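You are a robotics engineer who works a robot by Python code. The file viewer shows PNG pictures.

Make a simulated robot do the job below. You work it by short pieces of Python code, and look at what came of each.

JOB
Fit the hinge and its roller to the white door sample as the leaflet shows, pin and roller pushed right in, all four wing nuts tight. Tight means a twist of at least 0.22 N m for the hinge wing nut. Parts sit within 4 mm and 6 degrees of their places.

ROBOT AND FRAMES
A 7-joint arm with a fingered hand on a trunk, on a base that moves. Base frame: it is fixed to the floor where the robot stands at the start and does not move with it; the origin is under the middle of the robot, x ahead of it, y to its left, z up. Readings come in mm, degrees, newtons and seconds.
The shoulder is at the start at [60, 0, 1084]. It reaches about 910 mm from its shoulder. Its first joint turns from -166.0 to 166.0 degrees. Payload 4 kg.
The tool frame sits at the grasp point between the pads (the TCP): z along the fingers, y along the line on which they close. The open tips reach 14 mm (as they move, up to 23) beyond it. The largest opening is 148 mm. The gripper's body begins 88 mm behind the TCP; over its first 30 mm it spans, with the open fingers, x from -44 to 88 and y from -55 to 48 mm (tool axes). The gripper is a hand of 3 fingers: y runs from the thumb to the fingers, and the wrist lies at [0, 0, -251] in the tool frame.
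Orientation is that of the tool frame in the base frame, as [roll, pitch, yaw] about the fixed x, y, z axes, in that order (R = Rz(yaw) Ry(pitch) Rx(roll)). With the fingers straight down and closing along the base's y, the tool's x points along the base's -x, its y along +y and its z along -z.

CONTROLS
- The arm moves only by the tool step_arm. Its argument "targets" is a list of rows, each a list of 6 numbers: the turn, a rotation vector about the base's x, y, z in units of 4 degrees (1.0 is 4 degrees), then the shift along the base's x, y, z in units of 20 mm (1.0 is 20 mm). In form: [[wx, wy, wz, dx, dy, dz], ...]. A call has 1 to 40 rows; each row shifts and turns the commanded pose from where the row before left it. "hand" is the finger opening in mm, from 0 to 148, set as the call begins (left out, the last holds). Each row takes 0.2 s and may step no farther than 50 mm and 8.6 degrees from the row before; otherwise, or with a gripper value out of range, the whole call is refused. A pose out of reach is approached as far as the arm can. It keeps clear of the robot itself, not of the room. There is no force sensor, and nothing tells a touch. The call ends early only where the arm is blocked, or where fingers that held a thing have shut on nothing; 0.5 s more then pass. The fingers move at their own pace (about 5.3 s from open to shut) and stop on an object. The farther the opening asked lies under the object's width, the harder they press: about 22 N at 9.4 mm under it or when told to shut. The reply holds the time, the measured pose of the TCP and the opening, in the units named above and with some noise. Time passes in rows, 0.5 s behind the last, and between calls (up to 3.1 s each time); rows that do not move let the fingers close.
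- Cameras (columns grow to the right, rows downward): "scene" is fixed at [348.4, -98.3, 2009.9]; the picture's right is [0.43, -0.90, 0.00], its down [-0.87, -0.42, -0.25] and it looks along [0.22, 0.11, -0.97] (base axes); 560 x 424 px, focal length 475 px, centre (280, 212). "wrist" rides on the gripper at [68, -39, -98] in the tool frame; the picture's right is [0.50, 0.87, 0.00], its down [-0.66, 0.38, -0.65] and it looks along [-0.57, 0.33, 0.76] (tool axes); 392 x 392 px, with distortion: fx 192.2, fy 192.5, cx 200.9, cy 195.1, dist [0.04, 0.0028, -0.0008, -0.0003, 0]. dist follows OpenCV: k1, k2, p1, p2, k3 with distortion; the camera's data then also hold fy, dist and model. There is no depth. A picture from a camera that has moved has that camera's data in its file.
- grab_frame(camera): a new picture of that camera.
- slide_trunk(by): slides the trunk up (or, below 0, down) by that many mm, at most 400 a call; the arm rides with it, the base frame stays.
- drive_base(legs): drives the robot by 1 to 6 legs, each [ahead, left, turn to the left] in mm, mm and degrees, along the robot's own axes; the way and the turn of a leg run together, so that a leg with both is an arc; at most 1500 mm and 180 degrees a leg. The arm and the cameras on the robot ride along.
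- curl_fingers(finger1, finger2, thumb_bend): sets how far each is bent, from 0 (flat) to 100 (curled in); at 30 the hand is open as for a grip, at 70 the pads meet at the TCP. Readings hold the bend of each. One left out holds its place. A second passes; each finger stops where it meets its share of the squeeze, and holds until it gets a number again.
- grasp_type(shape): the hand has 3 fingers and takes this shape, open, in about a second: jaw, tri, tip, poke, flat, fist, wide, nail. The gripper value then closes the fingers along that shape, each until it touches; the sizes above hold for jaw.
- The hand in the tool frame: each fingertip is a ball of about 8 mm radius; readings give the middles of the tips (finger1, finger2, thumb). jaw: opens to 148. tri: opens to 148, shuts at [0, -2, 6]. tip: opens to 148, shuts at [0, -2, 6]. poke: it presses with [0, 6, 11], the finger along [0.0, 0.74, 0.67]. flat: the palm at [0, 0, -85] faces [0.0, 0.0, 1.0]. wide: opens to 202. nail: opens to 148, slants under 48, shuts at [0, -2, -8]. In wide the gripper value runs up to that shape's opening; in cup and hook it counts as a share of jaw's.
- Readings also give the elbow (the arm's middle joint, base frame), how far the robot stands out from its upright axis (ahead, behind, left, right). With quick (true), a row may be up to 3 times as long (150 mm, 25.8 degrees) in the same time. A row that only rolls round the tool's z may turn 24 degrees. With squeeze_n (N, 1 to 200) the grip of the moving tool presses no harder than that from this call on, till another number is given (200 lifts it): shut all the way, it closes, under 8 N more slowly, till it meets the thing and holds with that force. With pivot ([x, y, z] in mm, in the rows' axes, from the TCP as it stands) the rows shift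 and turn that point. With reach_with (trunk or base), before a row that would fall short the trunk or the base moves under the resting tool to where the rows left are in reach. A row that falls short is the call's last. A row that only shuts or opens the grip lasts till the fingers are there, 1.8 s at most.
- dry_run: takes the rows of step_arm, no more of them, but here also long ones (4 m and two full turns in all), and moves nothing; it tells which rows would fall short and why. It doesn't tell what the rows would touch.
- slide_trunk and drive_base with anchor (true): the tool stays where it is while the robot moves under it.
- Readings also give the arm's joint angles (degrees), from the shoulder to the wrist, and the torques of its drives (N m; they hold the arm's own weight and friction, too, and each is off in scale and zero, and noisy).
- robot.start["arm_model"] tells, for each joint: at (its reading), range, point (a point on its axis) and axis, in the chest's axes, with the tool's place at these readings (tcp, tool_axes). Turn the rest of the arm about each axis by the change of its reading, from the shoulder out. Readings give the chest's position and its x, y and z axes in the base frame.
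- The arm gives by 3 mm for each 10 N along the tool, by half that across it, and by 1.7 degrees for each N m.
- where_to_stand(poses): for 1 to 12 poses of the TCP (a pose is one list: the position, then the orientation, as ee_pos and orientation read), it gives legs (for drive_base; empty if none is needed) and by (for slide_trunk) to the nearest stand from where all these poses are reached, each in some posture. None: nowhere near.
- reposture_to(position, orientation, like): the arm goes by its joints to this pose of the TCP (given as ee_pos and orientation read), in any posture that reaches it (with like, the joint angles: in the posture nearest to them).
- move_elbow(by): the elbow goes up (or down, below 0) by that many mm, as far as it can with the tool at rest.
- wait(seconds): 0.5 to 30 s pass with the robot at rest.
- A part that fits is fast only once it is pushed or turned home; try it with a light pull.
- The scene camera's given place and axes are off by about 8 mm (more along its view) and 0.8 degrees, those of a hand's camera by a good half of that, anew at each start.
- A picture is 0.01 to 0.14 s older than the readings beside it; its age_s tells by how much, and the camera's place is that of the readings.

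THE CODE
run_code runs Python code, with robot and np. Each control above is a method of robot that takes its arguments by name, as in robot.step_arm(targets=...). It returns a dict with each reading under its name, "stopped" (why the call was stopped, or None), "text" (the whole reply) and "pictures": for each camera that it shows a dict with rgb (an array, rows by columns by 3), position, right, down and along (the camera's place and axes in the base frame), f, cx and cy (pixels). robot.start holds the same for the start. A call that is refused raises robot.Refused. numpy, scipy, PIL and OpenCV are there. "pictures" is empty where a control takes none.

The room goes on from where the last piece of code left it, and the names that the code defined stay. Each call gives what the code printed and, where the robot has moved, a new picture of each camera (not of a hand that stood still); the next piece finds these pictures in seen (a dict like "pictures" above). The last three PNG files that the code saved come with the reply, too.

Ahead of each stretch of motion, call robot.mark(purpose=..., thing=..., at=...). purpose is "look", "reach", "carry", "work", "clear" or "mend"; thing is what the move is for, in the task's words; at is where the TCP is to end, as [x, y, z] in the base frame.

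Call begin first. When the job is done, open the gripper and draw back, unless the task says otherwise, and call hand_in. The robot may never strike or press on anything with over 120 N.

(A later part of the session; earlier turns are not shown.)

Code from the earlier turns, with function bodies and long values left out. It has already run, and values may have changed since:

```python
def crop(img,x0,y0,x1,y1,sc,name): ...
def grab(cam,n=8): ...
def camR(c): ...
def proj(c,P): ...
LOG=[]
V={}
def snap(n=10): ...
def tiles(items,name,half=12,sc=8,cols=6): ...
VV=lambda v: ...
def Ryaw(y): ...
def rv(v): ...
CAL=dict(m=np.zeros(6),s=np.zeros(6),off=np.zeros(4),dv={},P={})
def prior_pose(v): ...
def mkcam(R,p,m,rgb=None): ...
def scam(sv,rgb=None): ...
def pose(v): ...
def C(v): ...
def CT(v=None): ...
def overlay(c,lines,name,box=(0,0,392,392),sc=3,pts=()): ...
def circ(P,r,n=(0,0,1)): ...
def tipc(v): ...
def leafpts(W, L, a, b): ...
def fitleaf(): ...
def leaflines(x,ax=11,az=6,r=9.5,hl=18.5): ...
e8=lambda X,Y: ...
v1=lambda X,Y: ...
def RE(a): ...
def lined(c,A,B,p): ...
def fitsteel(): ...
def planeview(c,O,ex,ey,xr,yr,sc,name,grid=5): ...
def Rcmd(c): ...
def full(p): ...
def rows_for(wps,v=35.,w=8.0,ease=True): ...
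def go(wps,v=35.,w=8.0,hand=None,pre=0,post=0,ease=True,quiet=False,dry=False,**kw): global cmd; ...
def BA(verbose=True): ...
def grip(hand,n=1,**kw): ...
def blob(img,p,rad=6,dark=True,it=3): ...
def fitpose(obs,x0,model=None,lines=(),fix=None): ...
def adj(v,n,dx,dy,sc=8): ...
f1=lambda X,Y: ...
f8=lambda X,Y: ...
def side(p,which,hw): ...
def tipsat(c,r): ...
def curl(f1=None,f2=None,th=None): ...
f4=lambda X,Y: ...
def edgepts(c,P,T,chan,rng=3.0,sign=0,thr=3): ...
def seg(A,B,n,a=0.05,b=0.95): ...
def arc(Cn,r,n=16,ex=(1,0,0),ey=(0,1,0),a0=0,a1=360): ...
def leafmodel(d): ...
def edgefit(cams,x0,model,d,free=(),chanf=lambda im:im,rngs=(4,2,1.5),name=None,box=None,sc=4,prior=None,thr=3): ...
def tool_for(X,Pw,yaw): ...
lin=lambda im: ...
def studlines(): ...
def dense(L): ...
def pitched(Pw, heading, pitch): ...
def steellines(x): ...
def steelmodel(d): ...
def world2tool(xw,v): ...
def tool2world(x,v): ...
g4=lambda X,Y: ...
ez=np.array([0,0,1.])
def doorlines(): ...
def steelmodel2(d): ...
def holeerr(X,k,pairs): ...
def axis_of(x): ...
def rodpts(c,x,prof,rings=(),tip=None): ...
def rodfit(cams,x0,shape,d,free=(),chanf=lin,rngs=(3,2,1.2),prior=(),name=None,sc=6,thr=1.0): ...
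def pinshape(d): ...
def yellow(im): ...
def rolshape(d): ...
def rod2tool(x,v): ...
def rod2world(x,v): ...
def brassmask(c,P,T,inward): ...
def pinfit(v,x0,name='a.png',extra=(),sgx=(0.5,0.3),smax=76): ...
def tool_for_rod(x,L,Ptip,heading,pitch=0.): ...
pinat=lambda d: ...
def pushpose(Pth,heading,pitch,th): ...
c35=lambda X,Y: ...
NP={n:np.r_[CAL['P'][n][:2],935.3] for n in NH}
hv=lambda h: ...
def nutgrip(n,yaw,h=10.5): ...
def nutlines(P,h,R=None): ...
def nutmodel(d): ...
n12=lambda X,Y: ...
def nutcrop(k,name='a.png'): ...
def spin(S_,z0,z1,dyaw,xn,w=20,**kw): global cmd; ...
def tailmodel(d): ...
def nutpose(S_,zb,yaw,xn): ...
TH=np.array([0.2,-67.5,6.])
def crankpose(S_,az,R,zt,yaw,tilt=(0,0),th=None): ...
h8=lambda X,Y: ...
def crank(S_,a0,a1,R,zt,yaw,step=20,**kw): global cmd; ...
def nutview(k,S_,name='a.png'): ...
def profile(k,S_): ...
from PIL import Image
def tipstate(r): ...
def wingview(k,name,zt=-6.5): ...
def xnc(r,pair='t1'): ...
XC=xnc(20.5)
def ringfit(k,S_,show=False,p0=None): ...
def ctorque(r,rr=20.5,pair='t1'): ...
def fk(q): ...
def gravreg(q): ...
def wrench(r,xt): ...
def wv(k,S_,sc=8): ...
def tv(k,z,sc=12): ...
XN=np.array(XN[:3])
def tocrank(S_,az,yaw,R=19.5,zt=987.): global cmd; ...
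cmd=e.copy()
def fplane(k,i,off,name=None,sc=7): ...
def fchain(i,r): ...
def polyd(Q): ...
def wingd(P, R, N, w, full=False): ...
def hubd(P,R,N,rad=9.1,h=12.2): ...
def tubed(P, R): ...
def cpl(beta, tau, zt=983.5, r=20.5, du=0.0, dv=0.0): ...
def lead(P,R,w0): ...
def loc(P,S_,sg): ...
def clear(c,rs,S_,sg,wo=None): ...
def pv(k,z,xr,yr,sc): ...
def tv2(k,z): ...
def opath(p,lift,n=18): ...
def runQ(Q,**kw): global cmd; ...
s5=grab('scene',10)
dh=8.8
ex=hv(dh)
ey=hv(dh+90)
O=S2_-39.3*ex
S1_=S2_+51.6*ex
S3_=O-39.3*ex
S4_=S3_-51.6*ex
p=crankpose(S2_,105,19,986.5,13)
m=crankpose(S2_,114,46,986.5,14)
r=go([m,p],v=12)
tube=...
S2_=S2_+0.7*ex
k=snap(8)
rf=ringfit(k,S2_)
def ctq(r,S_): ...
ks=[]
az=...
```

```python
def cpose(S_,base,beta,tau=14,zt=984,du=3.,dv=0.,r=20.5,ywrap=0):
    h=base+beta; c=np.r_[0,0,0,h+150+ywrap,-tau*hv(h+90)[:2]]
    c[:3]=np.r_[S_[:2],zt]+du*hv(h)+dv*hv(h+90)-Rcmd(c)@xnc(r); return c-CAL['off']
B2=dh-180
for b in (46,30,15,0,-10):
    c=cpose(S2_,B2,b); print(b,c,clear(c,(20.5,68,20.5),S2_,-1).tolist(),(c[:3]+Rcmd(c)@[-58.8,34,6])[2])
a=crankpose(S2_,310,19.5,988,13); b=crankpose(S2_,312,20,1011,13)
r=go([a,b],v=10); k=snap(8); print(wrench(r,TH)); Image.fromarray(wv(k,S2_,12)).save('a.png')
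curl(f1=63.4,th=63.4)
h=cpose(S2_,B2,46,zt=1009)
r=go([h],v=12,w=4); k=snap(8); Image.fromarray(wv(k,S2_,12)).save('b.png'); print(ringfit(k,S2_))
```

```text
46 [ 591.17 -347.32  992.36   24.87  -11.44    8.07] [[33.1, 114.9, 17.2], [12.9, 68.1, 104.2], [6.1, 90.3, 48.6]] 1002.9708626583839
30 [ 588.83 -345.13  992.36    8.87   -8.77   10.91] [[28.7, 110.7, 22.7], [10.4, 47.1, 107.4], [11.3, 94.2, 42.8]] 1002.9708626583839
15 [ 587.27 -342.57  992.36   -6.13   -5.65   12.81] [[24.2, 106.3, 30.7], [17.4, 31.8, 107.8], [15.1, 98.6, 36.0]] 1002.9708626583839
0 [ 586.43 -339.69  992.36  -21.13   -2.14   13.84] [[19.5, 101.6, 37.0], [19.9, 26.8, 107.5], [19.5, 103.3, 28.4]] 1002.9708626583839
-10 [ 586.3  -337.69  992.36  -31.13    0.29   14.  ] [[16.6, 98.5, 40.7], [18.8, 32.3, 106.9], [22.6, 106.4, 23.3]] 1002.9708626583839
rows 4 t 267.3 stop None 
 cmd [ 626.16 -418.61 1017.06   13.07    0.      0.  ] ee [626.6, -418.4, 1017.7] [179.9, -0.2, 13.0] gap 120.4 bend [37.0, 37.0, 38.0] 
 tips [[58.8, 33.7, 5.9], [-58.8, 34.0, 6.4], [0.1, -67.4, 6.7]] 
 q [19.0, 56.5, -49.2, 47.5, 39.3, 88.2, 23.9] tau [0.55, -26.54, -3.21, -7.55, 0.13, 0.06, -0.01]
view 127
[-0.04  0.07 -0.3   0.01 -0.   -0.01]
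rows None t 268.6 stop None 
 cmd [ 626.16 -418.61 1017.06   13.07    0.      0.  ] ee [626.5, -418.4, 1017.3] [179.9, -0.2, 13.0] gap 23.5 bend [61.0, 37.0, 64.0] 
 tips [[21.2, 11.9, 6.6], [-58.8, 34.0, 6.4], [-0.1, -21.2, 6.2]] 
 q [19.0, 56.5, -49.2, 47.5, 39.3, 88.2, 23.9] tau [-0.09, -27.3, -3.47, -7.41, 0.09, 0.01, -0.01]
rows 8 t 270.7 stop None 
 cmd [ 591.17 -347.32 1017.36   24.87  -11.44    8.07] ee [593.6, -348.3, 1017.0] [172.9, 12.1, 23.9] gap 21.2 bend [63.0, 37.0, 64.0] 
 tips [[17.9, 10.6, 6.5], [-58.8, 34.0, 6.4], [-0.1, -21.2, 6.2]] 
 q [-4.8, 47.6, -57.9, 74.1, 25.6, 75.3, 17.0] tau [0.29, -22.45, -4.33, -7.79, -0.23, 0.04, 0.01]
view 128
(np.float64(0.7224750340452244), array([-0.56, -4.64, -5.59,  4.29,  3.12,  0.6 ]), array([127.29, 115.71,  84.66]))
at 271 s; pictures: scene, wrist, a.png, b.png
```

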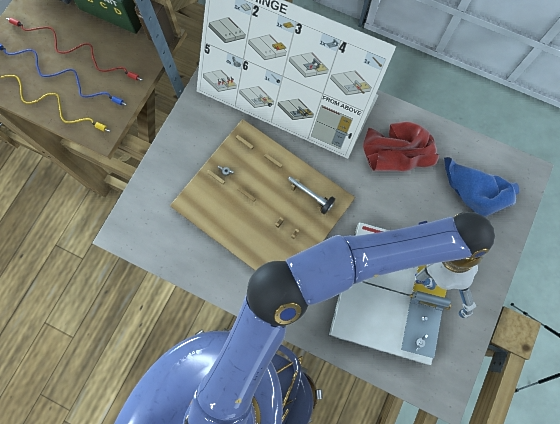

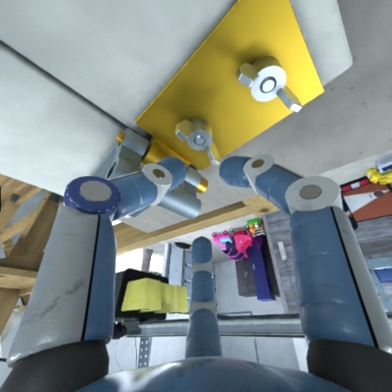

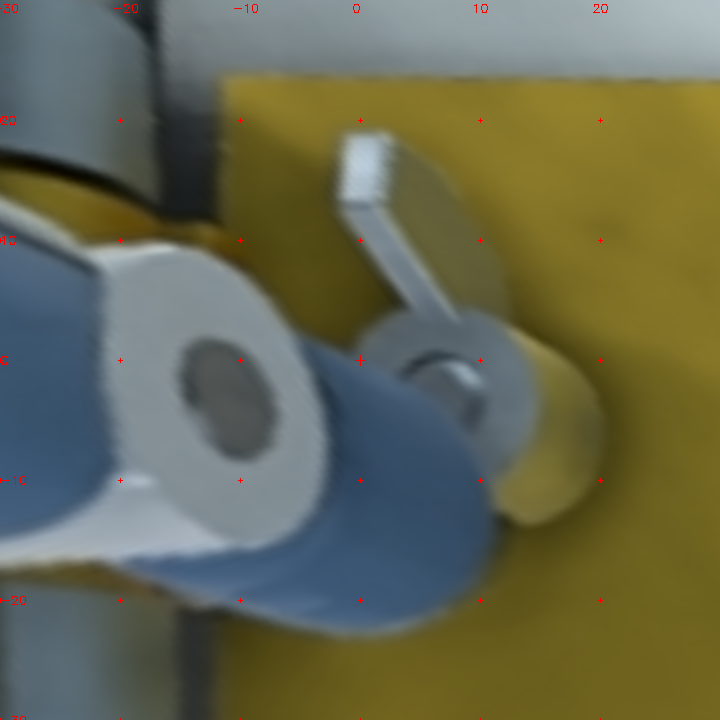

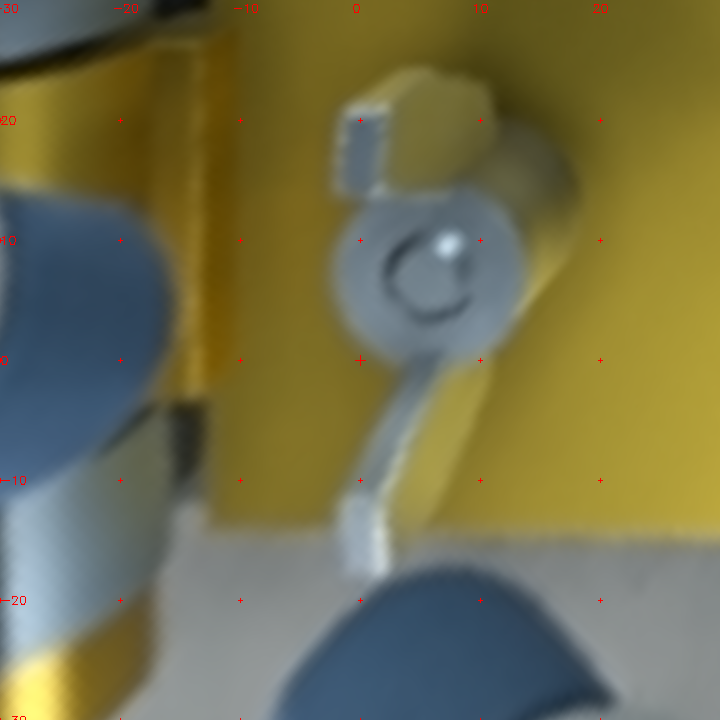

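```python
S2_=S2_+0.8*ey
r=go([cpose(S2_,B2,48,zt=996,du=2),cpose(S2_,B2,48,zt=983.7,du=2)],v=9,w=4); w=wrench(r,XC); print(w); ks=[snap(6)]
if abs(w[2])<4:
    beta=20
    r=go([cpose(S2_,B2,34,zt=983.7,du=3),cpose(S2_,B2,beta,zt=983.7,du=4)],v=9,w=8); w=wrench(r,XC); print(w); ks.append(snap(6))
Image.fromarray(np.hstack([wv(k,S2_,10) for k in ks[-3:]])).save('a.png')
def stq(r,S_):
    c=r['cmd']+CAL['off']; w=wrench(r,XC); x=Rcmd(c).T@(np.r_[S_[:2]+0.35*w[:2],987]-c[:3]); return wrench(r,x)
print(stq(r,S2_))
```

```text
rows 4 t 271.8 stop None 
 cmd [ 591.92 -345.92  992.06   26.87  -11.71    7.67] ee [592.8, -344.5, 992.3] [172.8, 12.2, 25.9] gap 21.2 bend [63.0, 37.0, 64.0] 
 tips [[17.9, 10.6, 6.5], [-58.8, 34.0, 6.4], [-0.1, -21.2, 6.2]] 
 q [-5.3, 48.5, -56.4, 77.0, 26.1, 71.2, 15.5] tau [-0.55, -23.39, -5.0, -7.07, -0.3, -0.08, -0.02]
[-0.27 -0.44 -0.07 -0.03  0.02  0.  ]
view 129
rows 5 t 273.3 stop None 
 cmd [ 586.72 -343.16  992.06   -1.13   -6.74   12.27] ee [587.6, -343.2, 992.6] [172.5, 12.1, -2.0] gap 22.0 bend [62.0, 37.0, 62.0] 
 tips [[19.3, 9.8, 6.9], [-58.8, 34.0, 6.4], [-0.1, -21.2, 6.2]] 
 q [-3.1, 54.3, -61.0, 70.3, 31.9, 81.8, 39.6] tau [0.06, -23.94, -4.44, -6.69, 0.14, 0.19, 0.1]
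[ 0.37  0.81 -1.17 -0.    0.02 -0.13]
view 130
[ 0.39  0.83 -1.18 -0.    0.02 -0.13]
at 273 s; pictures: scene, wrist, a.png
```

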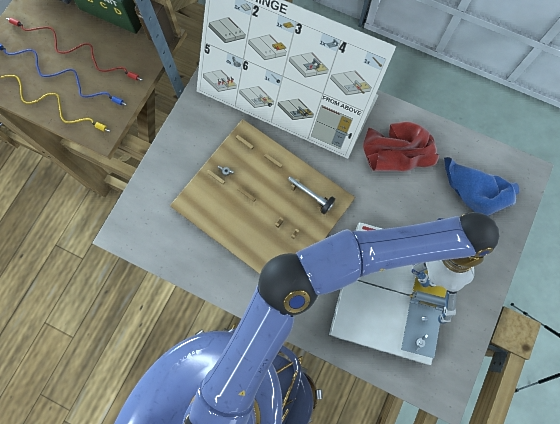

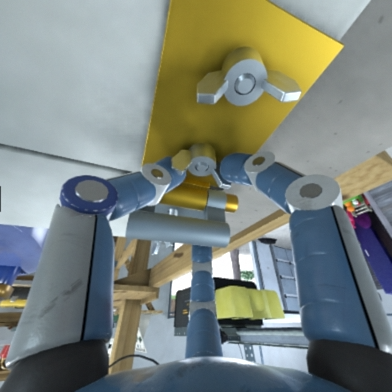

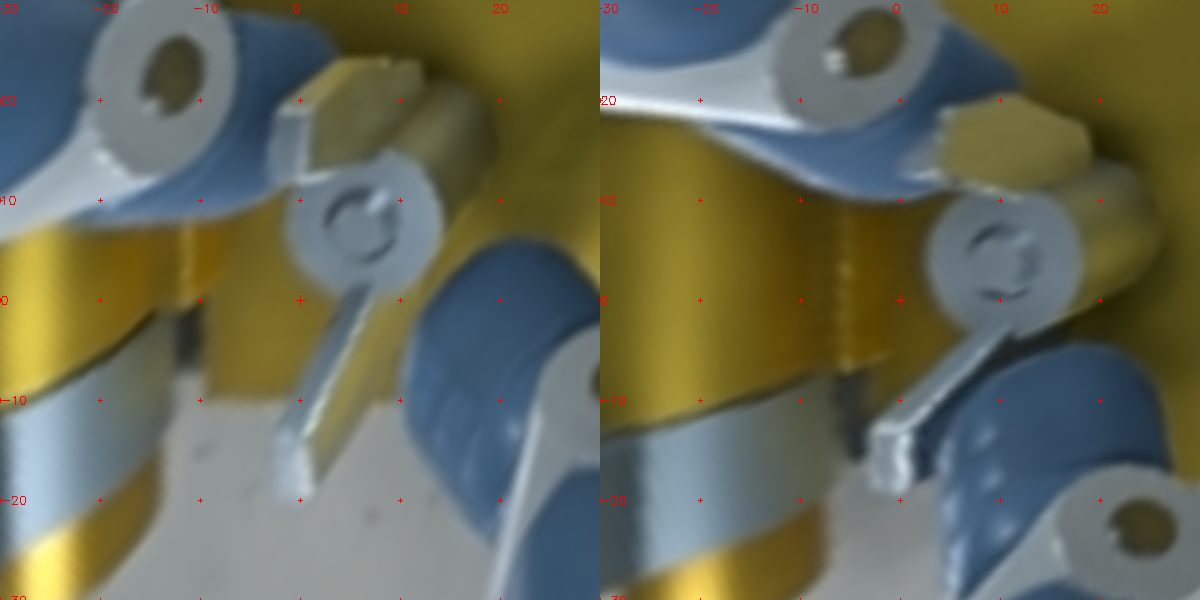

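```python
while w[5]>-0.33 and beta>-40:
    beta-=min(24,(0.38+w[5])/0.008)
    r=go([cpose(S2_,B2,beta,zt=983.7,du=4.5)],v=9,w=8); w=stq(r,S2_); print(beta,w); ks.append(snap(6))
    if np.hypot(w[0],w[1])>8: break
Image.fromarray(np.hstack([wv(k,S2_,8) for k in ks[-3:]])).save('a.png')
```

```text
rows 4 t 274.6 stop None 
 cmd [ 584.72 -338.23  992.06  -25.13   -1.17   13.95] ee [584.1, -338.7, 992.3] [172.9, 12.0, -25.3] gap 23.9 bend [61.0, 37.0, 62.0] 
 tips [[23.2, 11.2, 6.1], [-58.8, 34.0, 6.4], [0.6, -21.0, 4.6]] 
 q [0.2, 57.0, -62.4, 65.5, 36.5, 89.6, 60.7] tau [1.13, -26.34, -5.88, -7.86, 0.21, -0.56, 0.35]
-4 [ 3.   -1.82  2.31  0.01  0.01 -0.36]
view 131
at 275 s; pictures: scene, wrist, a.png
```

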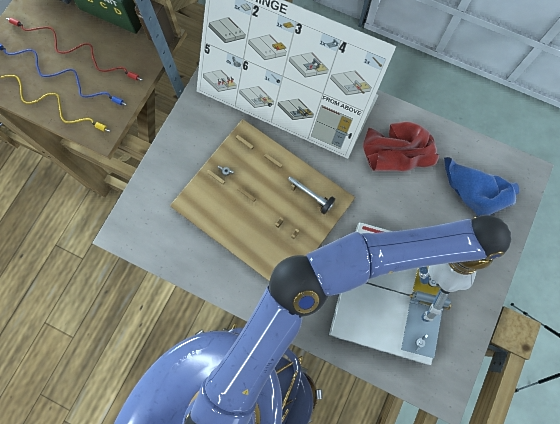

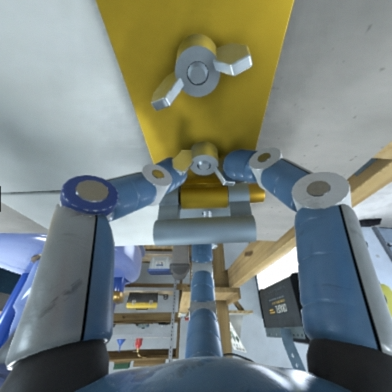

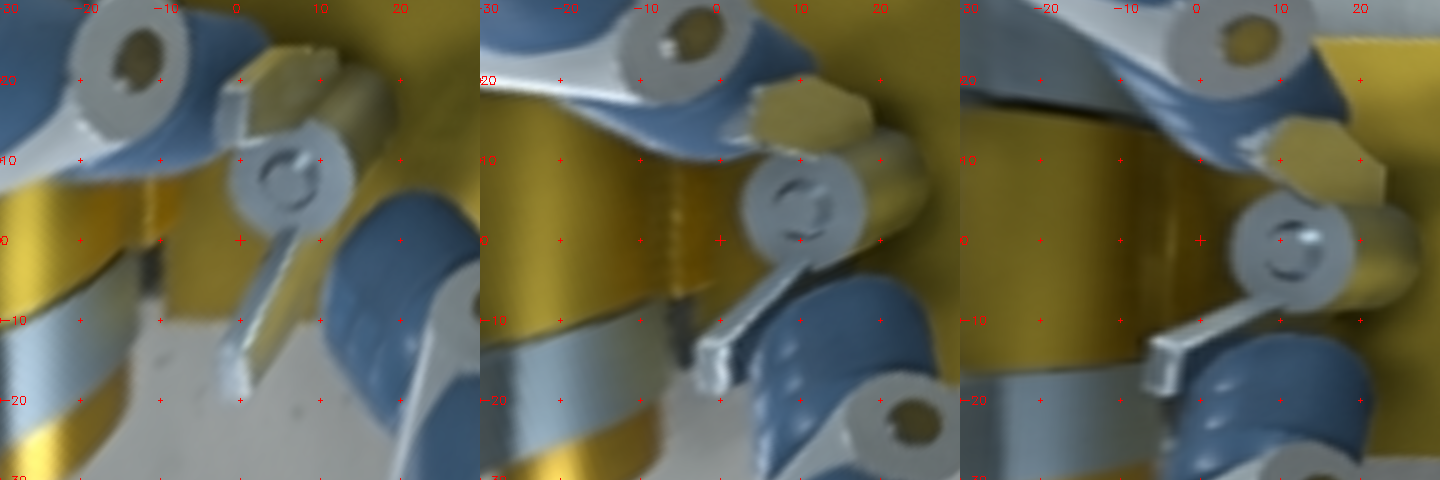

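```python
beta-=6
r=go([cpose(S2_,B2,beta,zt=983.7,du=4.5)],v=9,w=8); w=stq(r,S2_); print(beta,w); k=snap(6)
P4=NP['n4']+ez*10; cand=[]
for j in V:
    try: c=C(j)
    except Exception as e: continue
    q=(P4-c['position'])@camR(c); p=proj(c,P4)[0]
    if q[2]>0 and (p>10).all() and (p<382).all(): cand.append((round(float(np.linalg.norm(q))),j,round(float(c['position'][2]-945))))
print(sorted(cand)[:12])
X_=np.array([1.,0,0]);Y_=np.array([0,1.,0])
ims=[planeview(C(j),NP['n4']+ez*9.5,X_,Y_,(-45,35),(-40,45),6,None,10) for _,j,_ in sorted(cand)[:5]]+[planeview(scam(CAL['s'],s5['rgb']),NP['n4']+ez*9.5,X_,Y_,(-45,35),(-40,45),6,None,10)]
Image.fromarray(np.vstack([np.hstack(ims[:3]),np.hstack(ims[3:])])).save('a.png')
crop(V[k]['rgb'],130,130,290,260,8,'b.png')
```

```text
rows 1 t 275.2 stop None 
 cmd [ 584.68 -336.87  992.06  -31.13    0.29   14.  ] ee [584.9, -336.7, 992.5] [172.7, 11.6, -31.1] gap 24.0 bend [60.0, 37.0, 62.0] 
 tips [[23.2, 11.0, 7.7], [-58.8, 34.0, 6.4], [-0.3, -20.4, 5.1]] 
 q [0.6, 57.4, -62.8, 65.0, 37.7, 90.8, 66.0] tau [1.18, -25.29, -5.45, -6.09, 0.1, -0.32, 0.36]
-10 [ 1.21 -1.46 -1.06  0.01 -0.   -0.38]
view 132
[(142, 20, 102), (143, 10, 101), (143, 11, 101), (145, 12, 102), (145, 14, 105), (145, 16, 103), (146, 13, 106), (150, 17, 111), (150, 18, 111), (151, 21, 115), (153, 15, 115), (155, 19, 118)]
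at 275 s; pictures: scene, wrist, a.png, b.png
```

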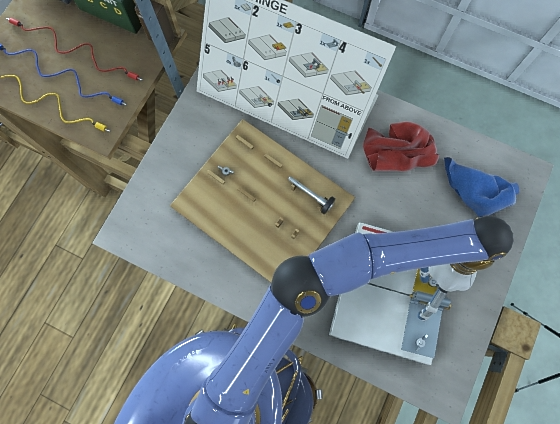

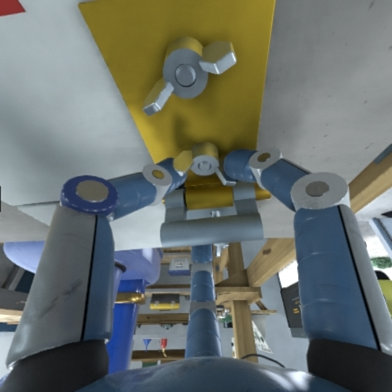

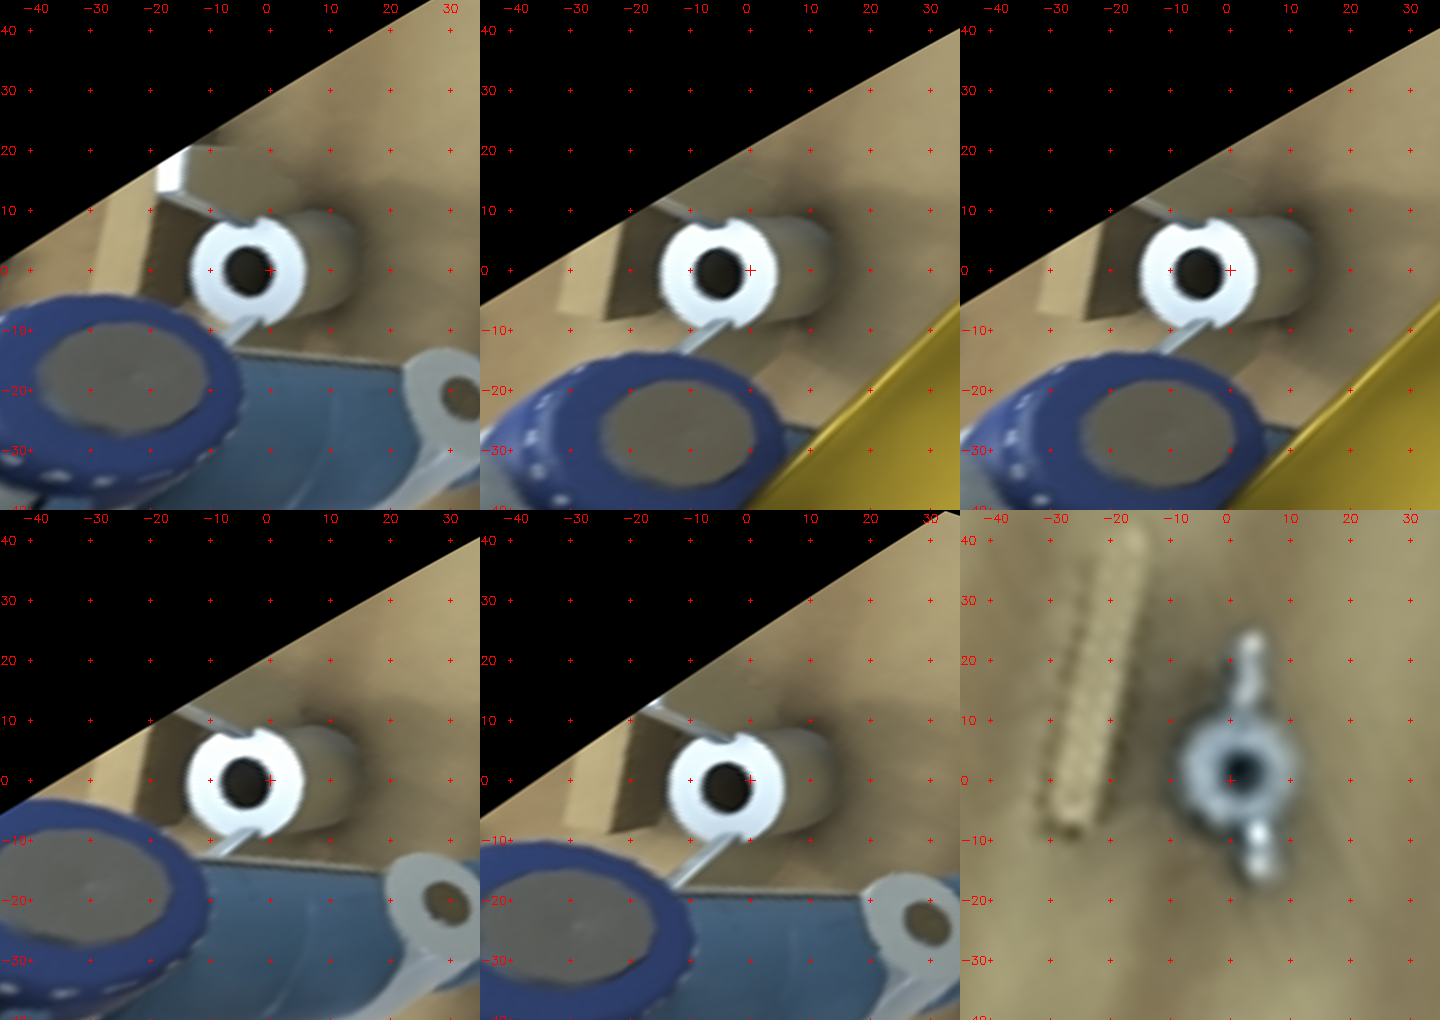

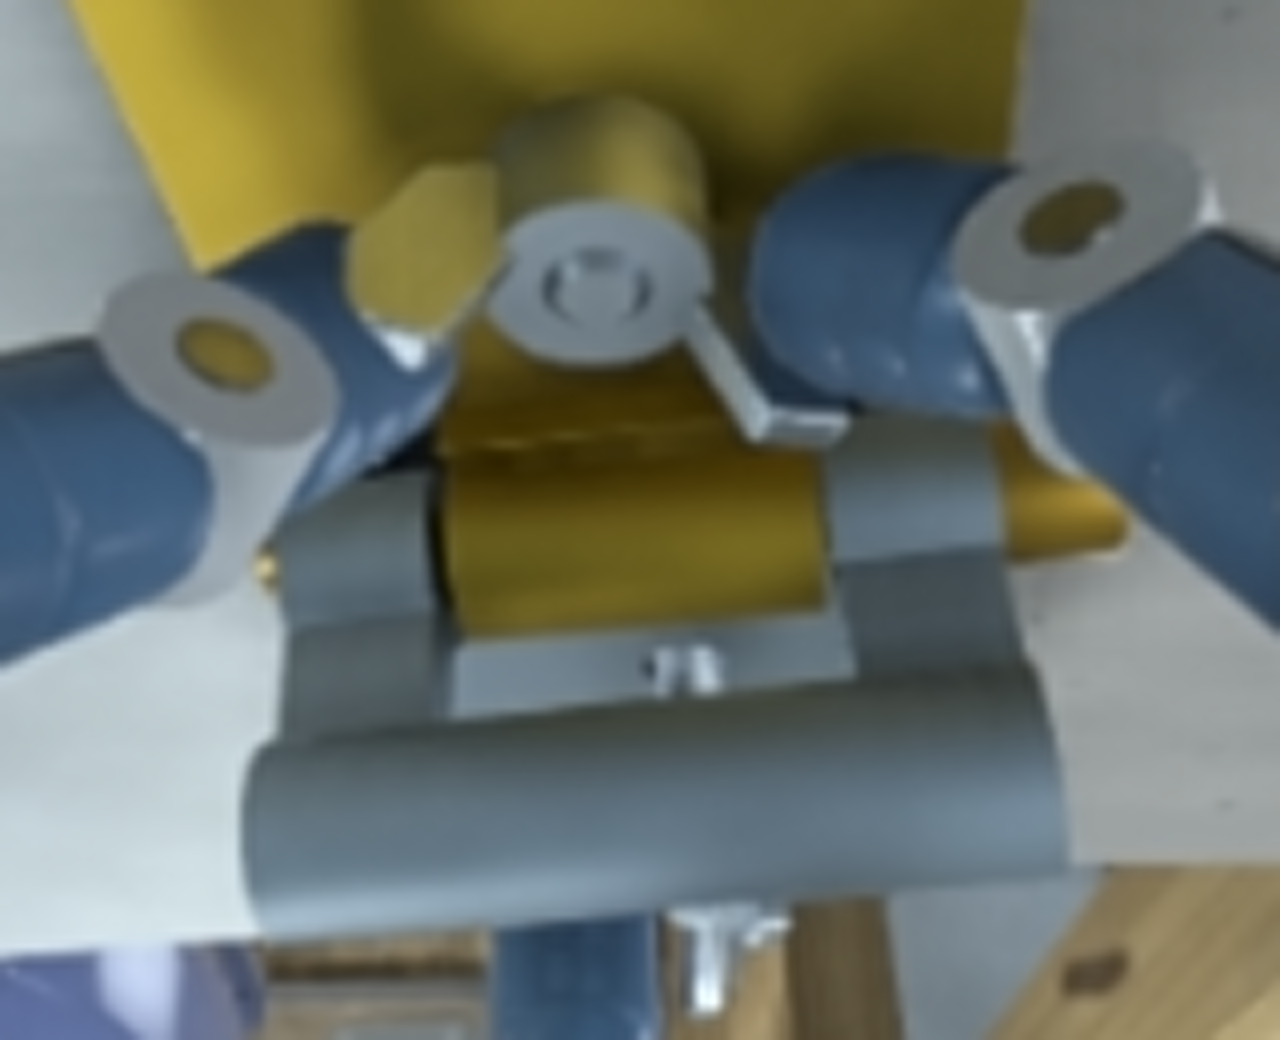

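```python
a=cpose(S2_,B2,20,zt=984.5,du=3); b=cpose(S2_,B2,26,zt=1008,du=2); c_=cpose(S2_,B2,40,tau=10,zt=1030,du=0)
robot.mark(purpose="clear",thing="wing nut on the far inner stud",at=[float(x) for x in c_[:3]])
go([a,b,c_],v=12,w=12,quick=True); k=snap(6); Image.fromarray(wv(k,S2_,10)).save('a.png')
g=nutgrip('n4',154.5,10.2); h=g.copy(); h[2]+=32
robot.mark(purpose="reach",thing="fourth wing nut",at=[float(x) for x in g[:3]])
go([[598,-280,1045,40,-5,4],[638,140,1020,145,0,0],h],v=42,w=13,quick=True,hand=28)
k=snap(8); Image.fromarray(np.hstack([planeview(C(k),NP['n4']+ez*z,X_,Y_,(-45,35),(-40,45),8,None,5) for z in (9.5,22.3)])).save('b.png')
s6=grab('scene',10); planeview(scam(CAL['s'],s6['rgb']),O+ez*17,ex,ey,(-130,130),(-60,60),5,'c.png',10)
```

```text
rows 8 t 277.3 stop None 
 cmd [ 591.71 -343.95 1037.75   18.87   -7.52    6.59] ee [592.1, -343.4, 1038.6] [175.0, 8.6, 18.6] gap 21.5 bend [63.0, 37.0, 63.0] 
 tips [[19.4, 9.6, 5.5], [-58.8, 34.0, 6.4], [0.6, -20.8, 5.7]] 
 q [-2.1, 46.0, -57.2, 71.2, 27.7, 80.0, 21.2] tau [-0.66, -23.15, -4.36, -7.46, -0.12, -0.06, -0.01]
view 133
rows 16 t 280.9 stop None 
 cmd [641.13 192.38 983.56 154.57   0.     0.  ] ee [642.8, 192.5, 983.0] [-179.9, 0.2, 154.4] gap 28.5 bend [63.0, 63.0, 62.0] 
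 tips [[19.5, 11.3, 5.4], [-19.2, 11.4, 5.4], [-0.2, -22.1, 6.9]] 
 q [-38.9, 40.6, -21.3, 73.2, 14.5, 68.8, -47.5] tau [-0.29, -24.89, -1.55, -8.62, 0.18, 0.0, -0.02]
view 134
at 281 s; pictures: scene, wrist, a.png, b.png, c.png
```

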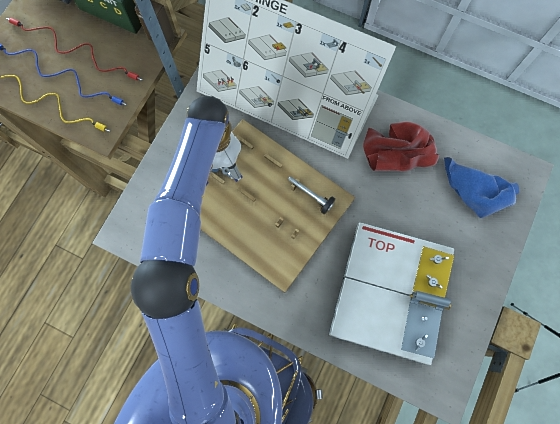

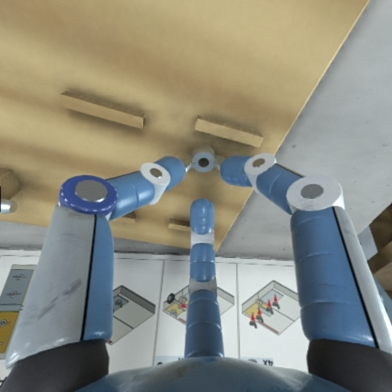

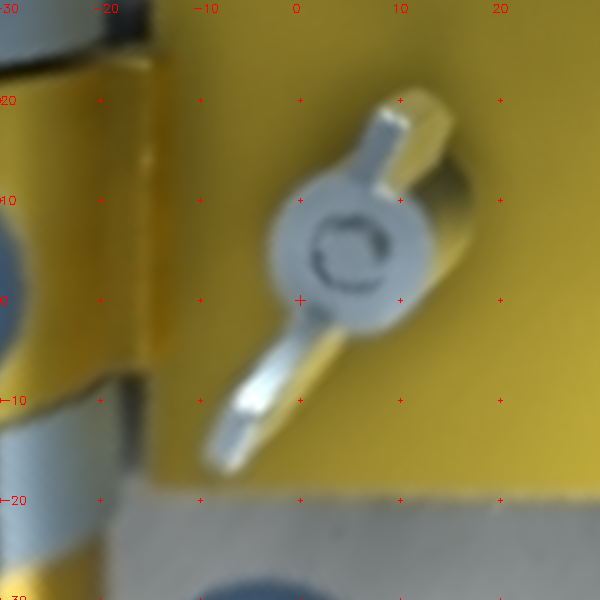

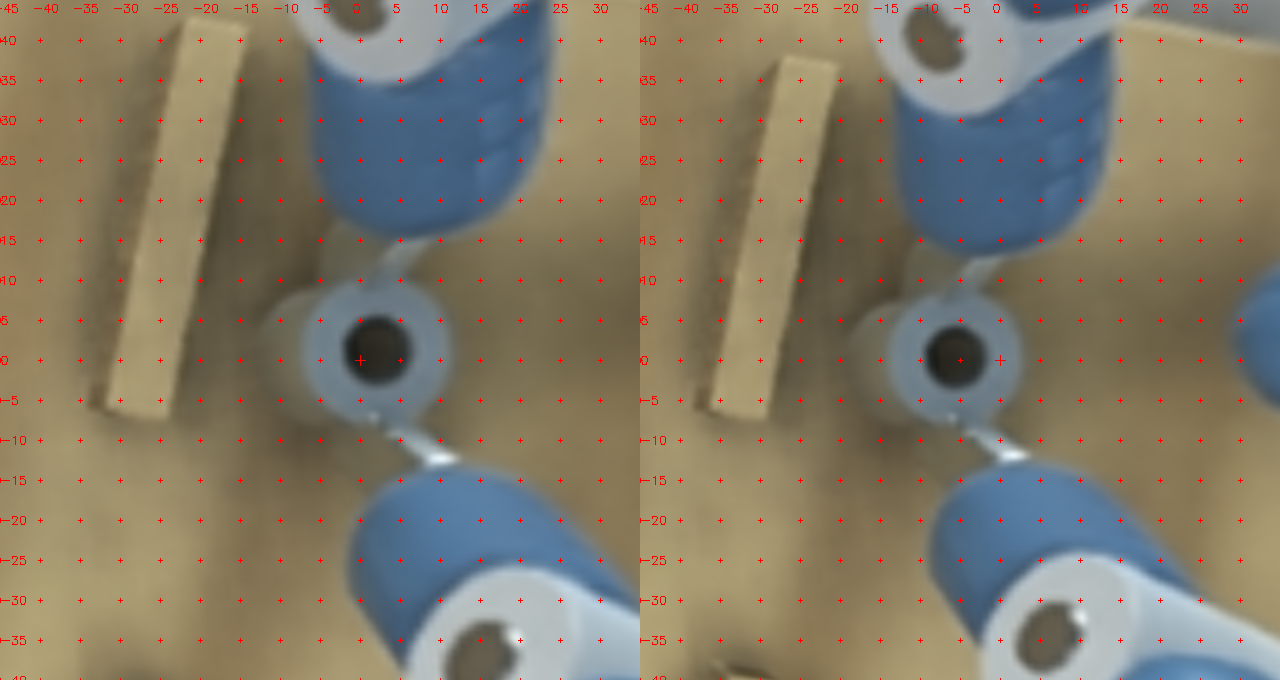

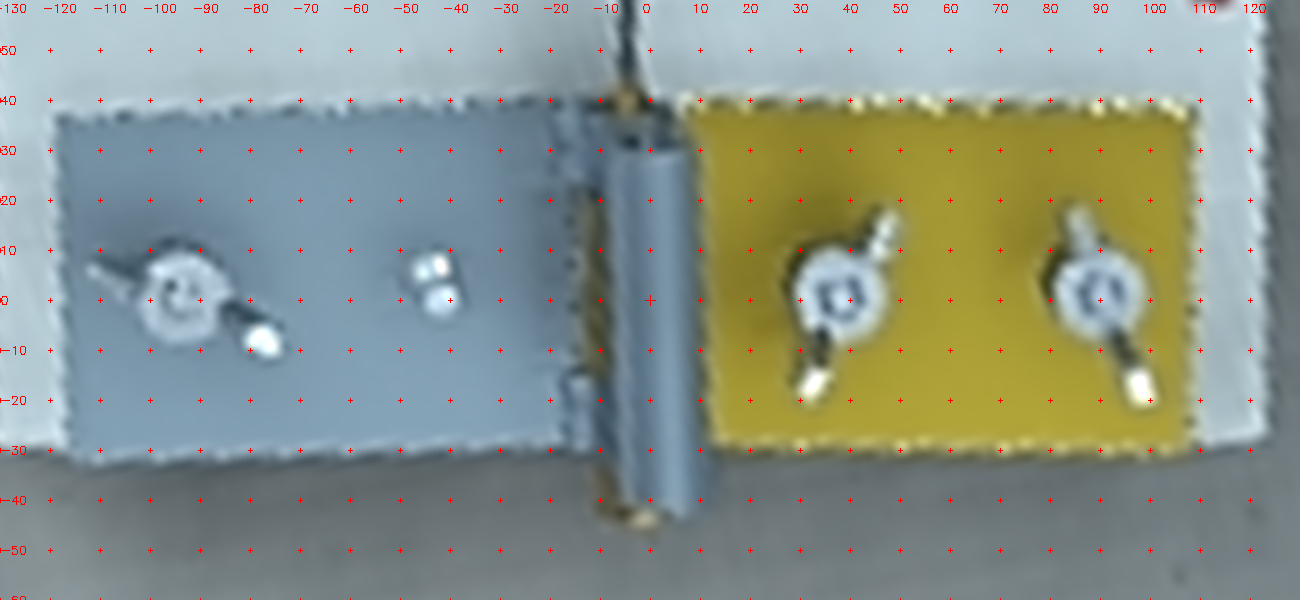

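```python
NP['n4']=NP['n4']+np.array([0.6,1.0,0])
r=go([nutgrip('n4',154.5,20.5),nutgrip('n4',143.5,13),nutgrip('n4',143,10.2)],v=8,w=6); print(wrench(r,XN))
k0=snap(6)
grip(0,squeeze_n=8)
k1=snap(8); Image.fromarray(np.vstack([np.hstack([tv2(j,5) for j in kk]) for kk in ((115,116),(k0,k1))])).save('a.png')
NUTS=[(np.r_[S4_[:2],971.2],dh-23),(np.r_[S2_[:2],971.2],dh+64)]
XN2=np.array([-3.3,1.4,16.8])
for y_ in (213,217,221):
    print(y_,clear(nutpose(S3_,972,y_,XN2),(12,17,14.5),S3_,1).tolist(),clear(nutpose(S3_,972,y_,XN2),(20,20,20),S3_,1).tolist())
hov=nutpose(S3_,999,217,XN2); a=cmd.copy(); a[2]+=28
wp=[a,[630,140,1020,152,0,0],[512,-290,1036,212,0,0],hov]
go(wp+[nutpose(S3_,972,217,XN2)],v=38,dry=True)
```

```text
rows 6 t 282.4 stop None 
 cmd [641.73 193.38 951.56 143.07   0.     0.  ] ee [643.6, 190.5, 951.3] [-179.9, 0.0, 143.1] gap 28.5 bend [63.0, 63.0, 62.0] 
 tips [[19.5, 11.3, 5.4], [-19.2, 11.4, 5.4], [-0.2, -22.1, 6.9]] 
 q [-40.9, 43.3, -24.7, 75.2, 18.3, 65.5, -38.6] tau [-1.04, -25.02, -1.9, -8.17, 0.1, -0.01, 0.02]
[-0.05  0.41 -0.39 -0.02 -0.01 -0.03]
view 135
rows 1 t 284.1 stop None 
 cmd [641.73 193.38 951.56 143.07   0.     0.  ] ee [643.3, 190.8, 951.8] [-179.9, 0.0, 143.2] gap 10.6 bend [67.0, 66.0, 67.0] 
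 tips [[12.8, 7.1, 5.8], [-13.2, 7.9, 5.3], [0.1, -13.8, 5.7]] 
 q [-40.9, 43.2, -24.7, 75.3, 18.2, 65.4, -38.7] tau [0.06, -22.77, -2.44, -7.43, -0.25, -0.07, -0.01]
view 136
213 [[36.6, 3.4, 76.4], [2.3, 35.9, 53.0], [9.4, 29.7, 53.5]] [[44.5, -0.8, 84.3], [1.4, 38.5, 52.1], [8.6, 33.4, 52.7]]
217 [[36.4, 2.8, 76.3], [4.2, 35.4, 54.4], [6.9, 30.7, 51.4]] [[44.4, -2.2, 84.3], [3.4, 37.9, 53.6], [5.9, 34.6, 50.5]]
221 [[36.2, 2.5, 76.0], [6.3, 34.8, 55.7], [4.6, 31.7, 49.2]] [[44.2, -3.1, 83.9], [5.5, 37.2, 55.1], [3.3, 35.8, 48.2]]
21 every row is in reach
fingertips at the last pose, as now bent (base frame): [[505.0, -355.0, 983.0], [524.0, -340.0, 983.0], [526.0, -364.0, 983.0]]
at 284 s; pictures: scene, wrist, a.png
```

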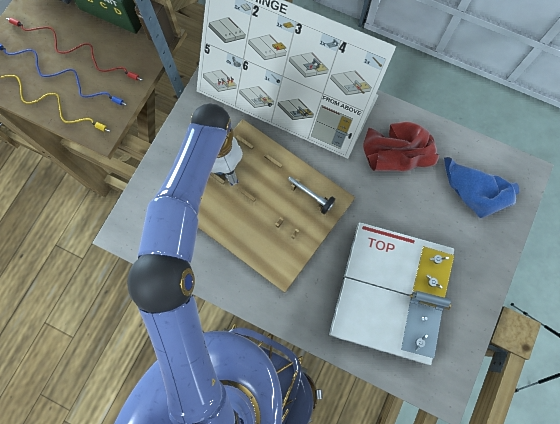

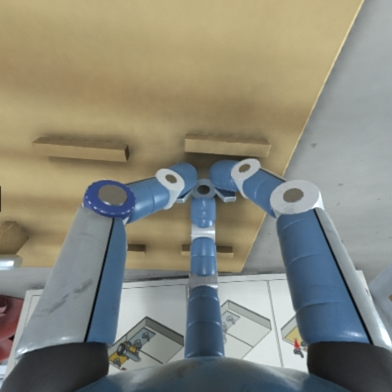

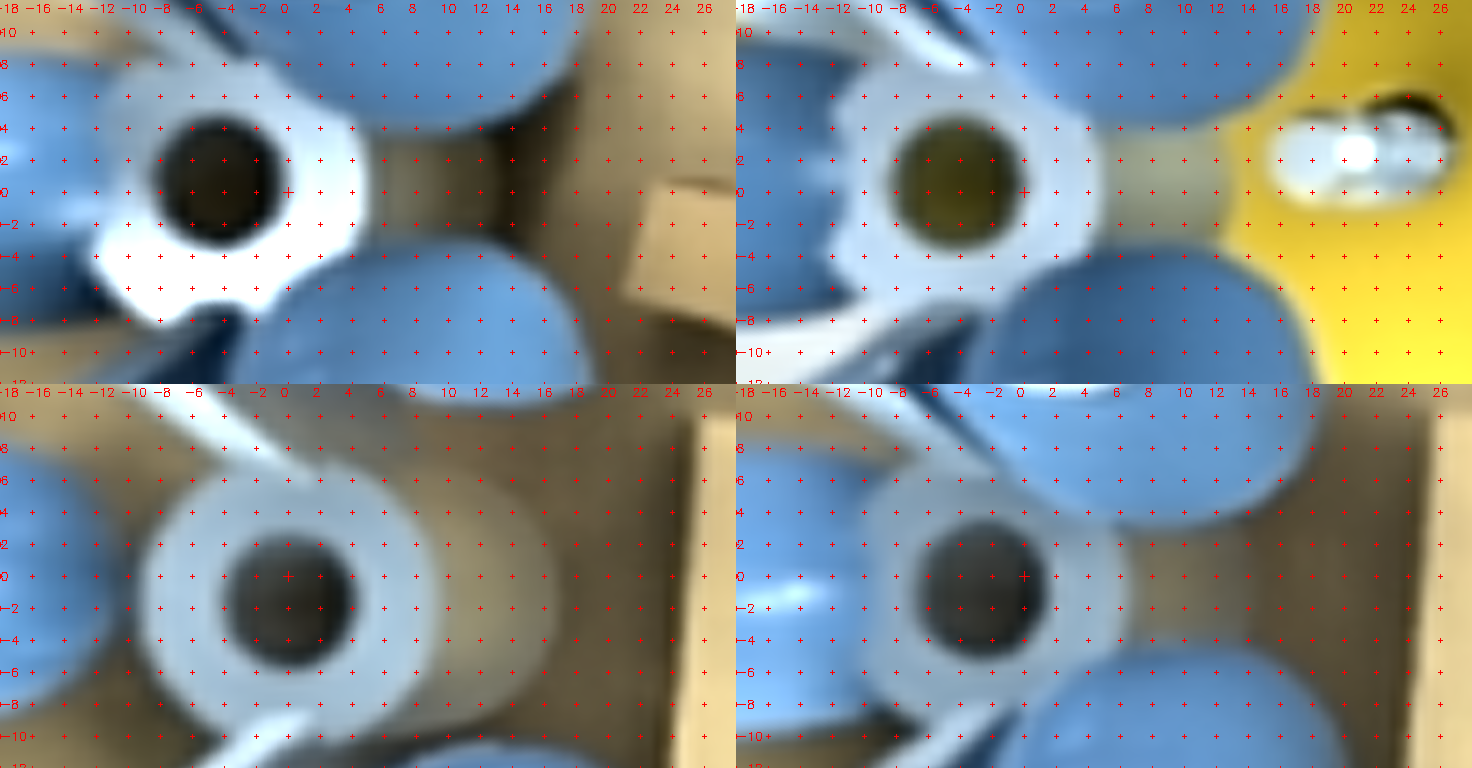

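```python
robot.mark(purpose="carry",thing="fourth wing nut to the near inner stud",at=[float(x) for x in nutpose(S3_,972,217,XN2)[:3]])
r=go(wp,v=38); k=snap(10)
def tv3(k,z):
    c=dict(CT(k)); c['rgb']=(c['rgb']-10)*1.5
    return np.uint8(np.clip(planeview(c,np.array([0,0,z]),np.array([.866,-.5,0]),np.array([-.5,-.866,0]),(-18,28),(-12,12),16,None,2),0,255))
Image.fromarray(np.vstack([np.hstack([tv3(j,z) for j in (116,k)]) for z in (5,32.3)]+[np.hstack([tv3(93,32.3),tv3(53,32.0)])])).save('a.png')
planeview(C(k),S3_+ez*17,ex,ey,(-85,45),(-45,45),9,'b.png',5);
```

```text
rows 20 t 288.6 stop None 
 cmd [ 517.63 -353.16 1015.86  217.07    0.      0.  ] ee [517.9, -353.6, 1017.6] [-179.9, -0.1, -143.3] gap 11.6 bend [66.0, 66.0, 67.0] 
 tips [[12.8, 7.1, 5.8], [-12.6, 9.0, 6.0], [0.2, -11.9, 6.2]] 
 q [25.2, 25.6, -18.3, 90.8, 8.7, 65.0, -172.3] tau [-0.02, -20.47, -1.51, -8.85, -0.01, -0.03, 0.02]
view 137
at 289 s; pictures: scene, wrist, a.png, b.png
```

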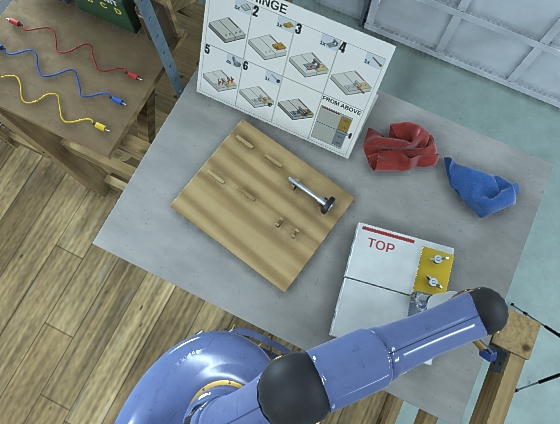

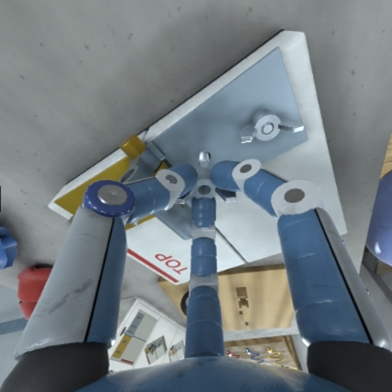

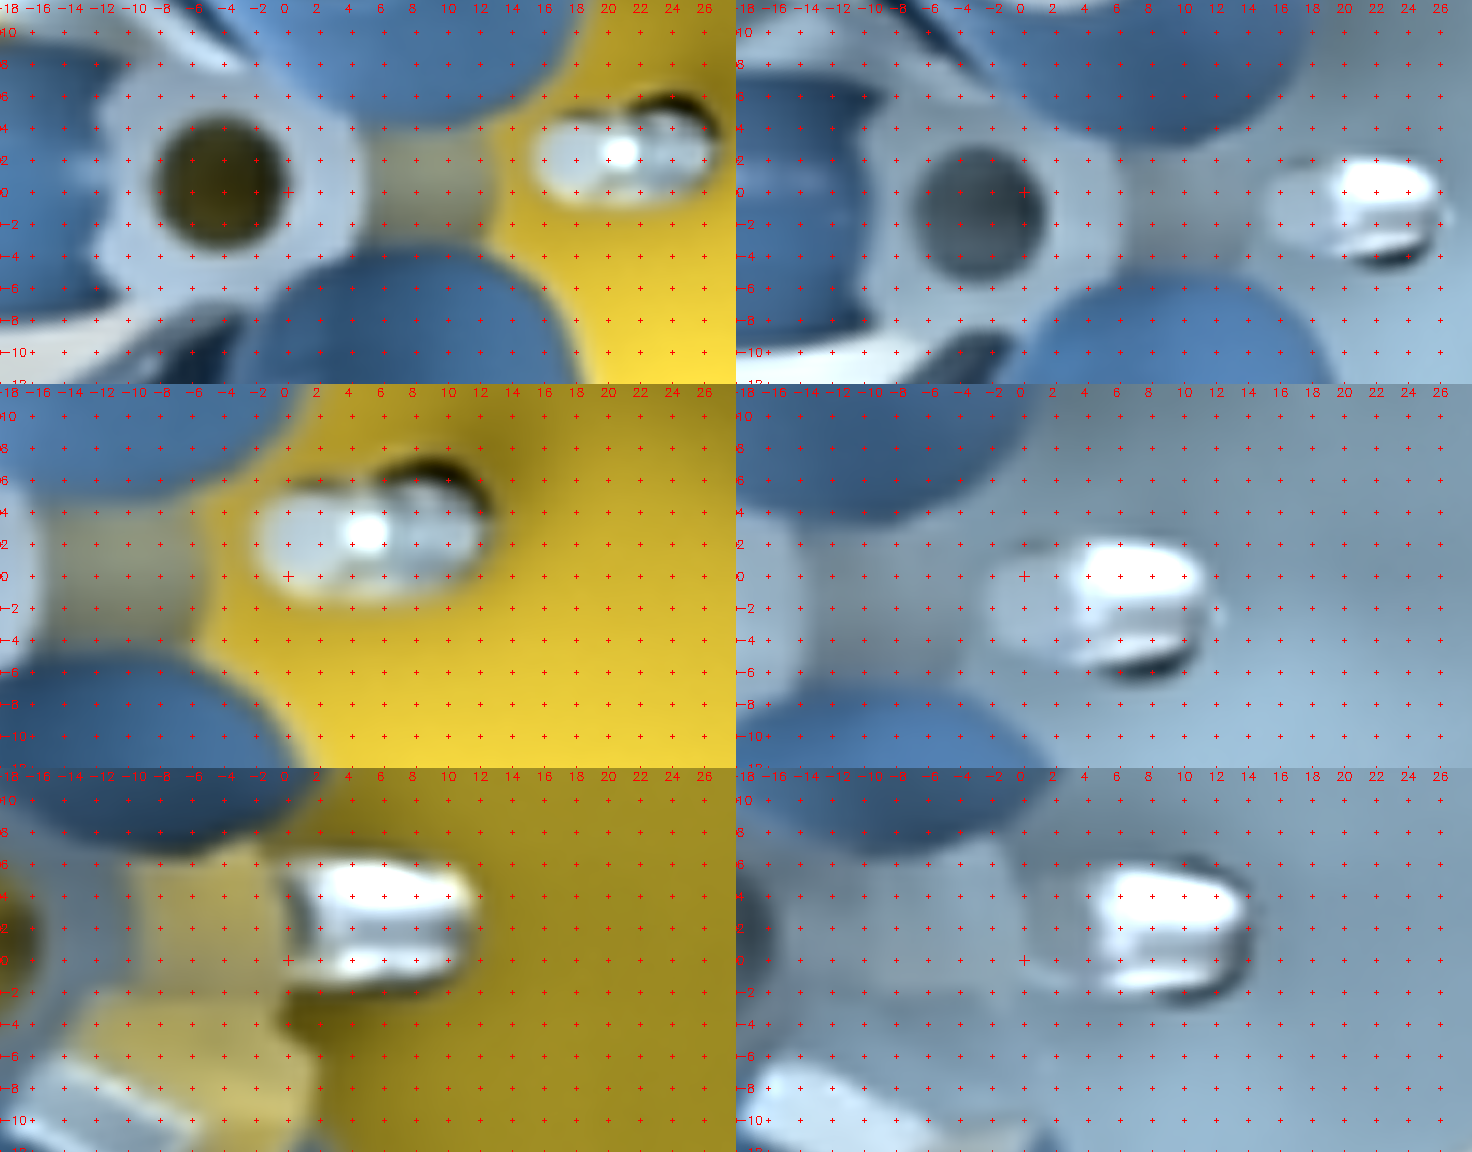

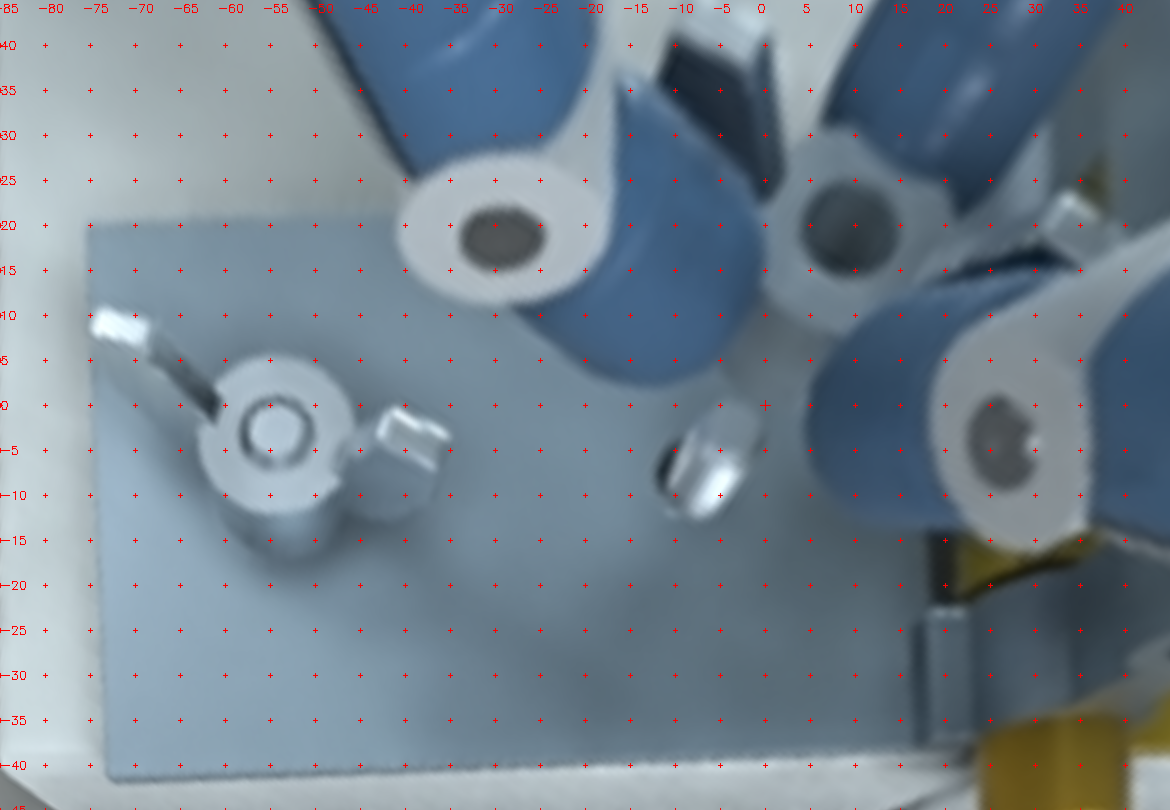

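```python
a=cmd.copy(); a[:3]+=2.5*hv(247)-0.7*hv(337); a[2]=1006; b=a.copy(); b[2]=995.6
r=go([a,b],v=6); w=wrench(r,XN2); print(w); ka=snap(8)
Image.fromarray(np.vstack([np.hstack([tv3(j,5) for j in kk]) for kk in ((94,120),(137,ka))])).save('b.png')
```

```text
rows 5 t 289.8 stop None 
 cmd [ 516.01 -355.19  995.6   217.07    0.      0.  ] ee [516.2, -354.9, 997.2] [-179.9, 0.1, -143.4] gap 11.6 bend [66.0, 66.0, 67.0] 
 tips [[13.2, 7.1, 5.5], [-12.6, 9.0, 6.0], [0.2, -11.9, 6.2]] 
 q [27.5, 26.5, -15.8, 92.8, 8.0, 61.7, -172.2] tau [-0.04, -18.19, -0.5, -7.58, -0.13, -0.05, 0.0]
[-0.14 -0.21 -3.86 -0.02  0.02 -0.01]
view 138
at 290 s; pictures: scene, wrist, b.png
```

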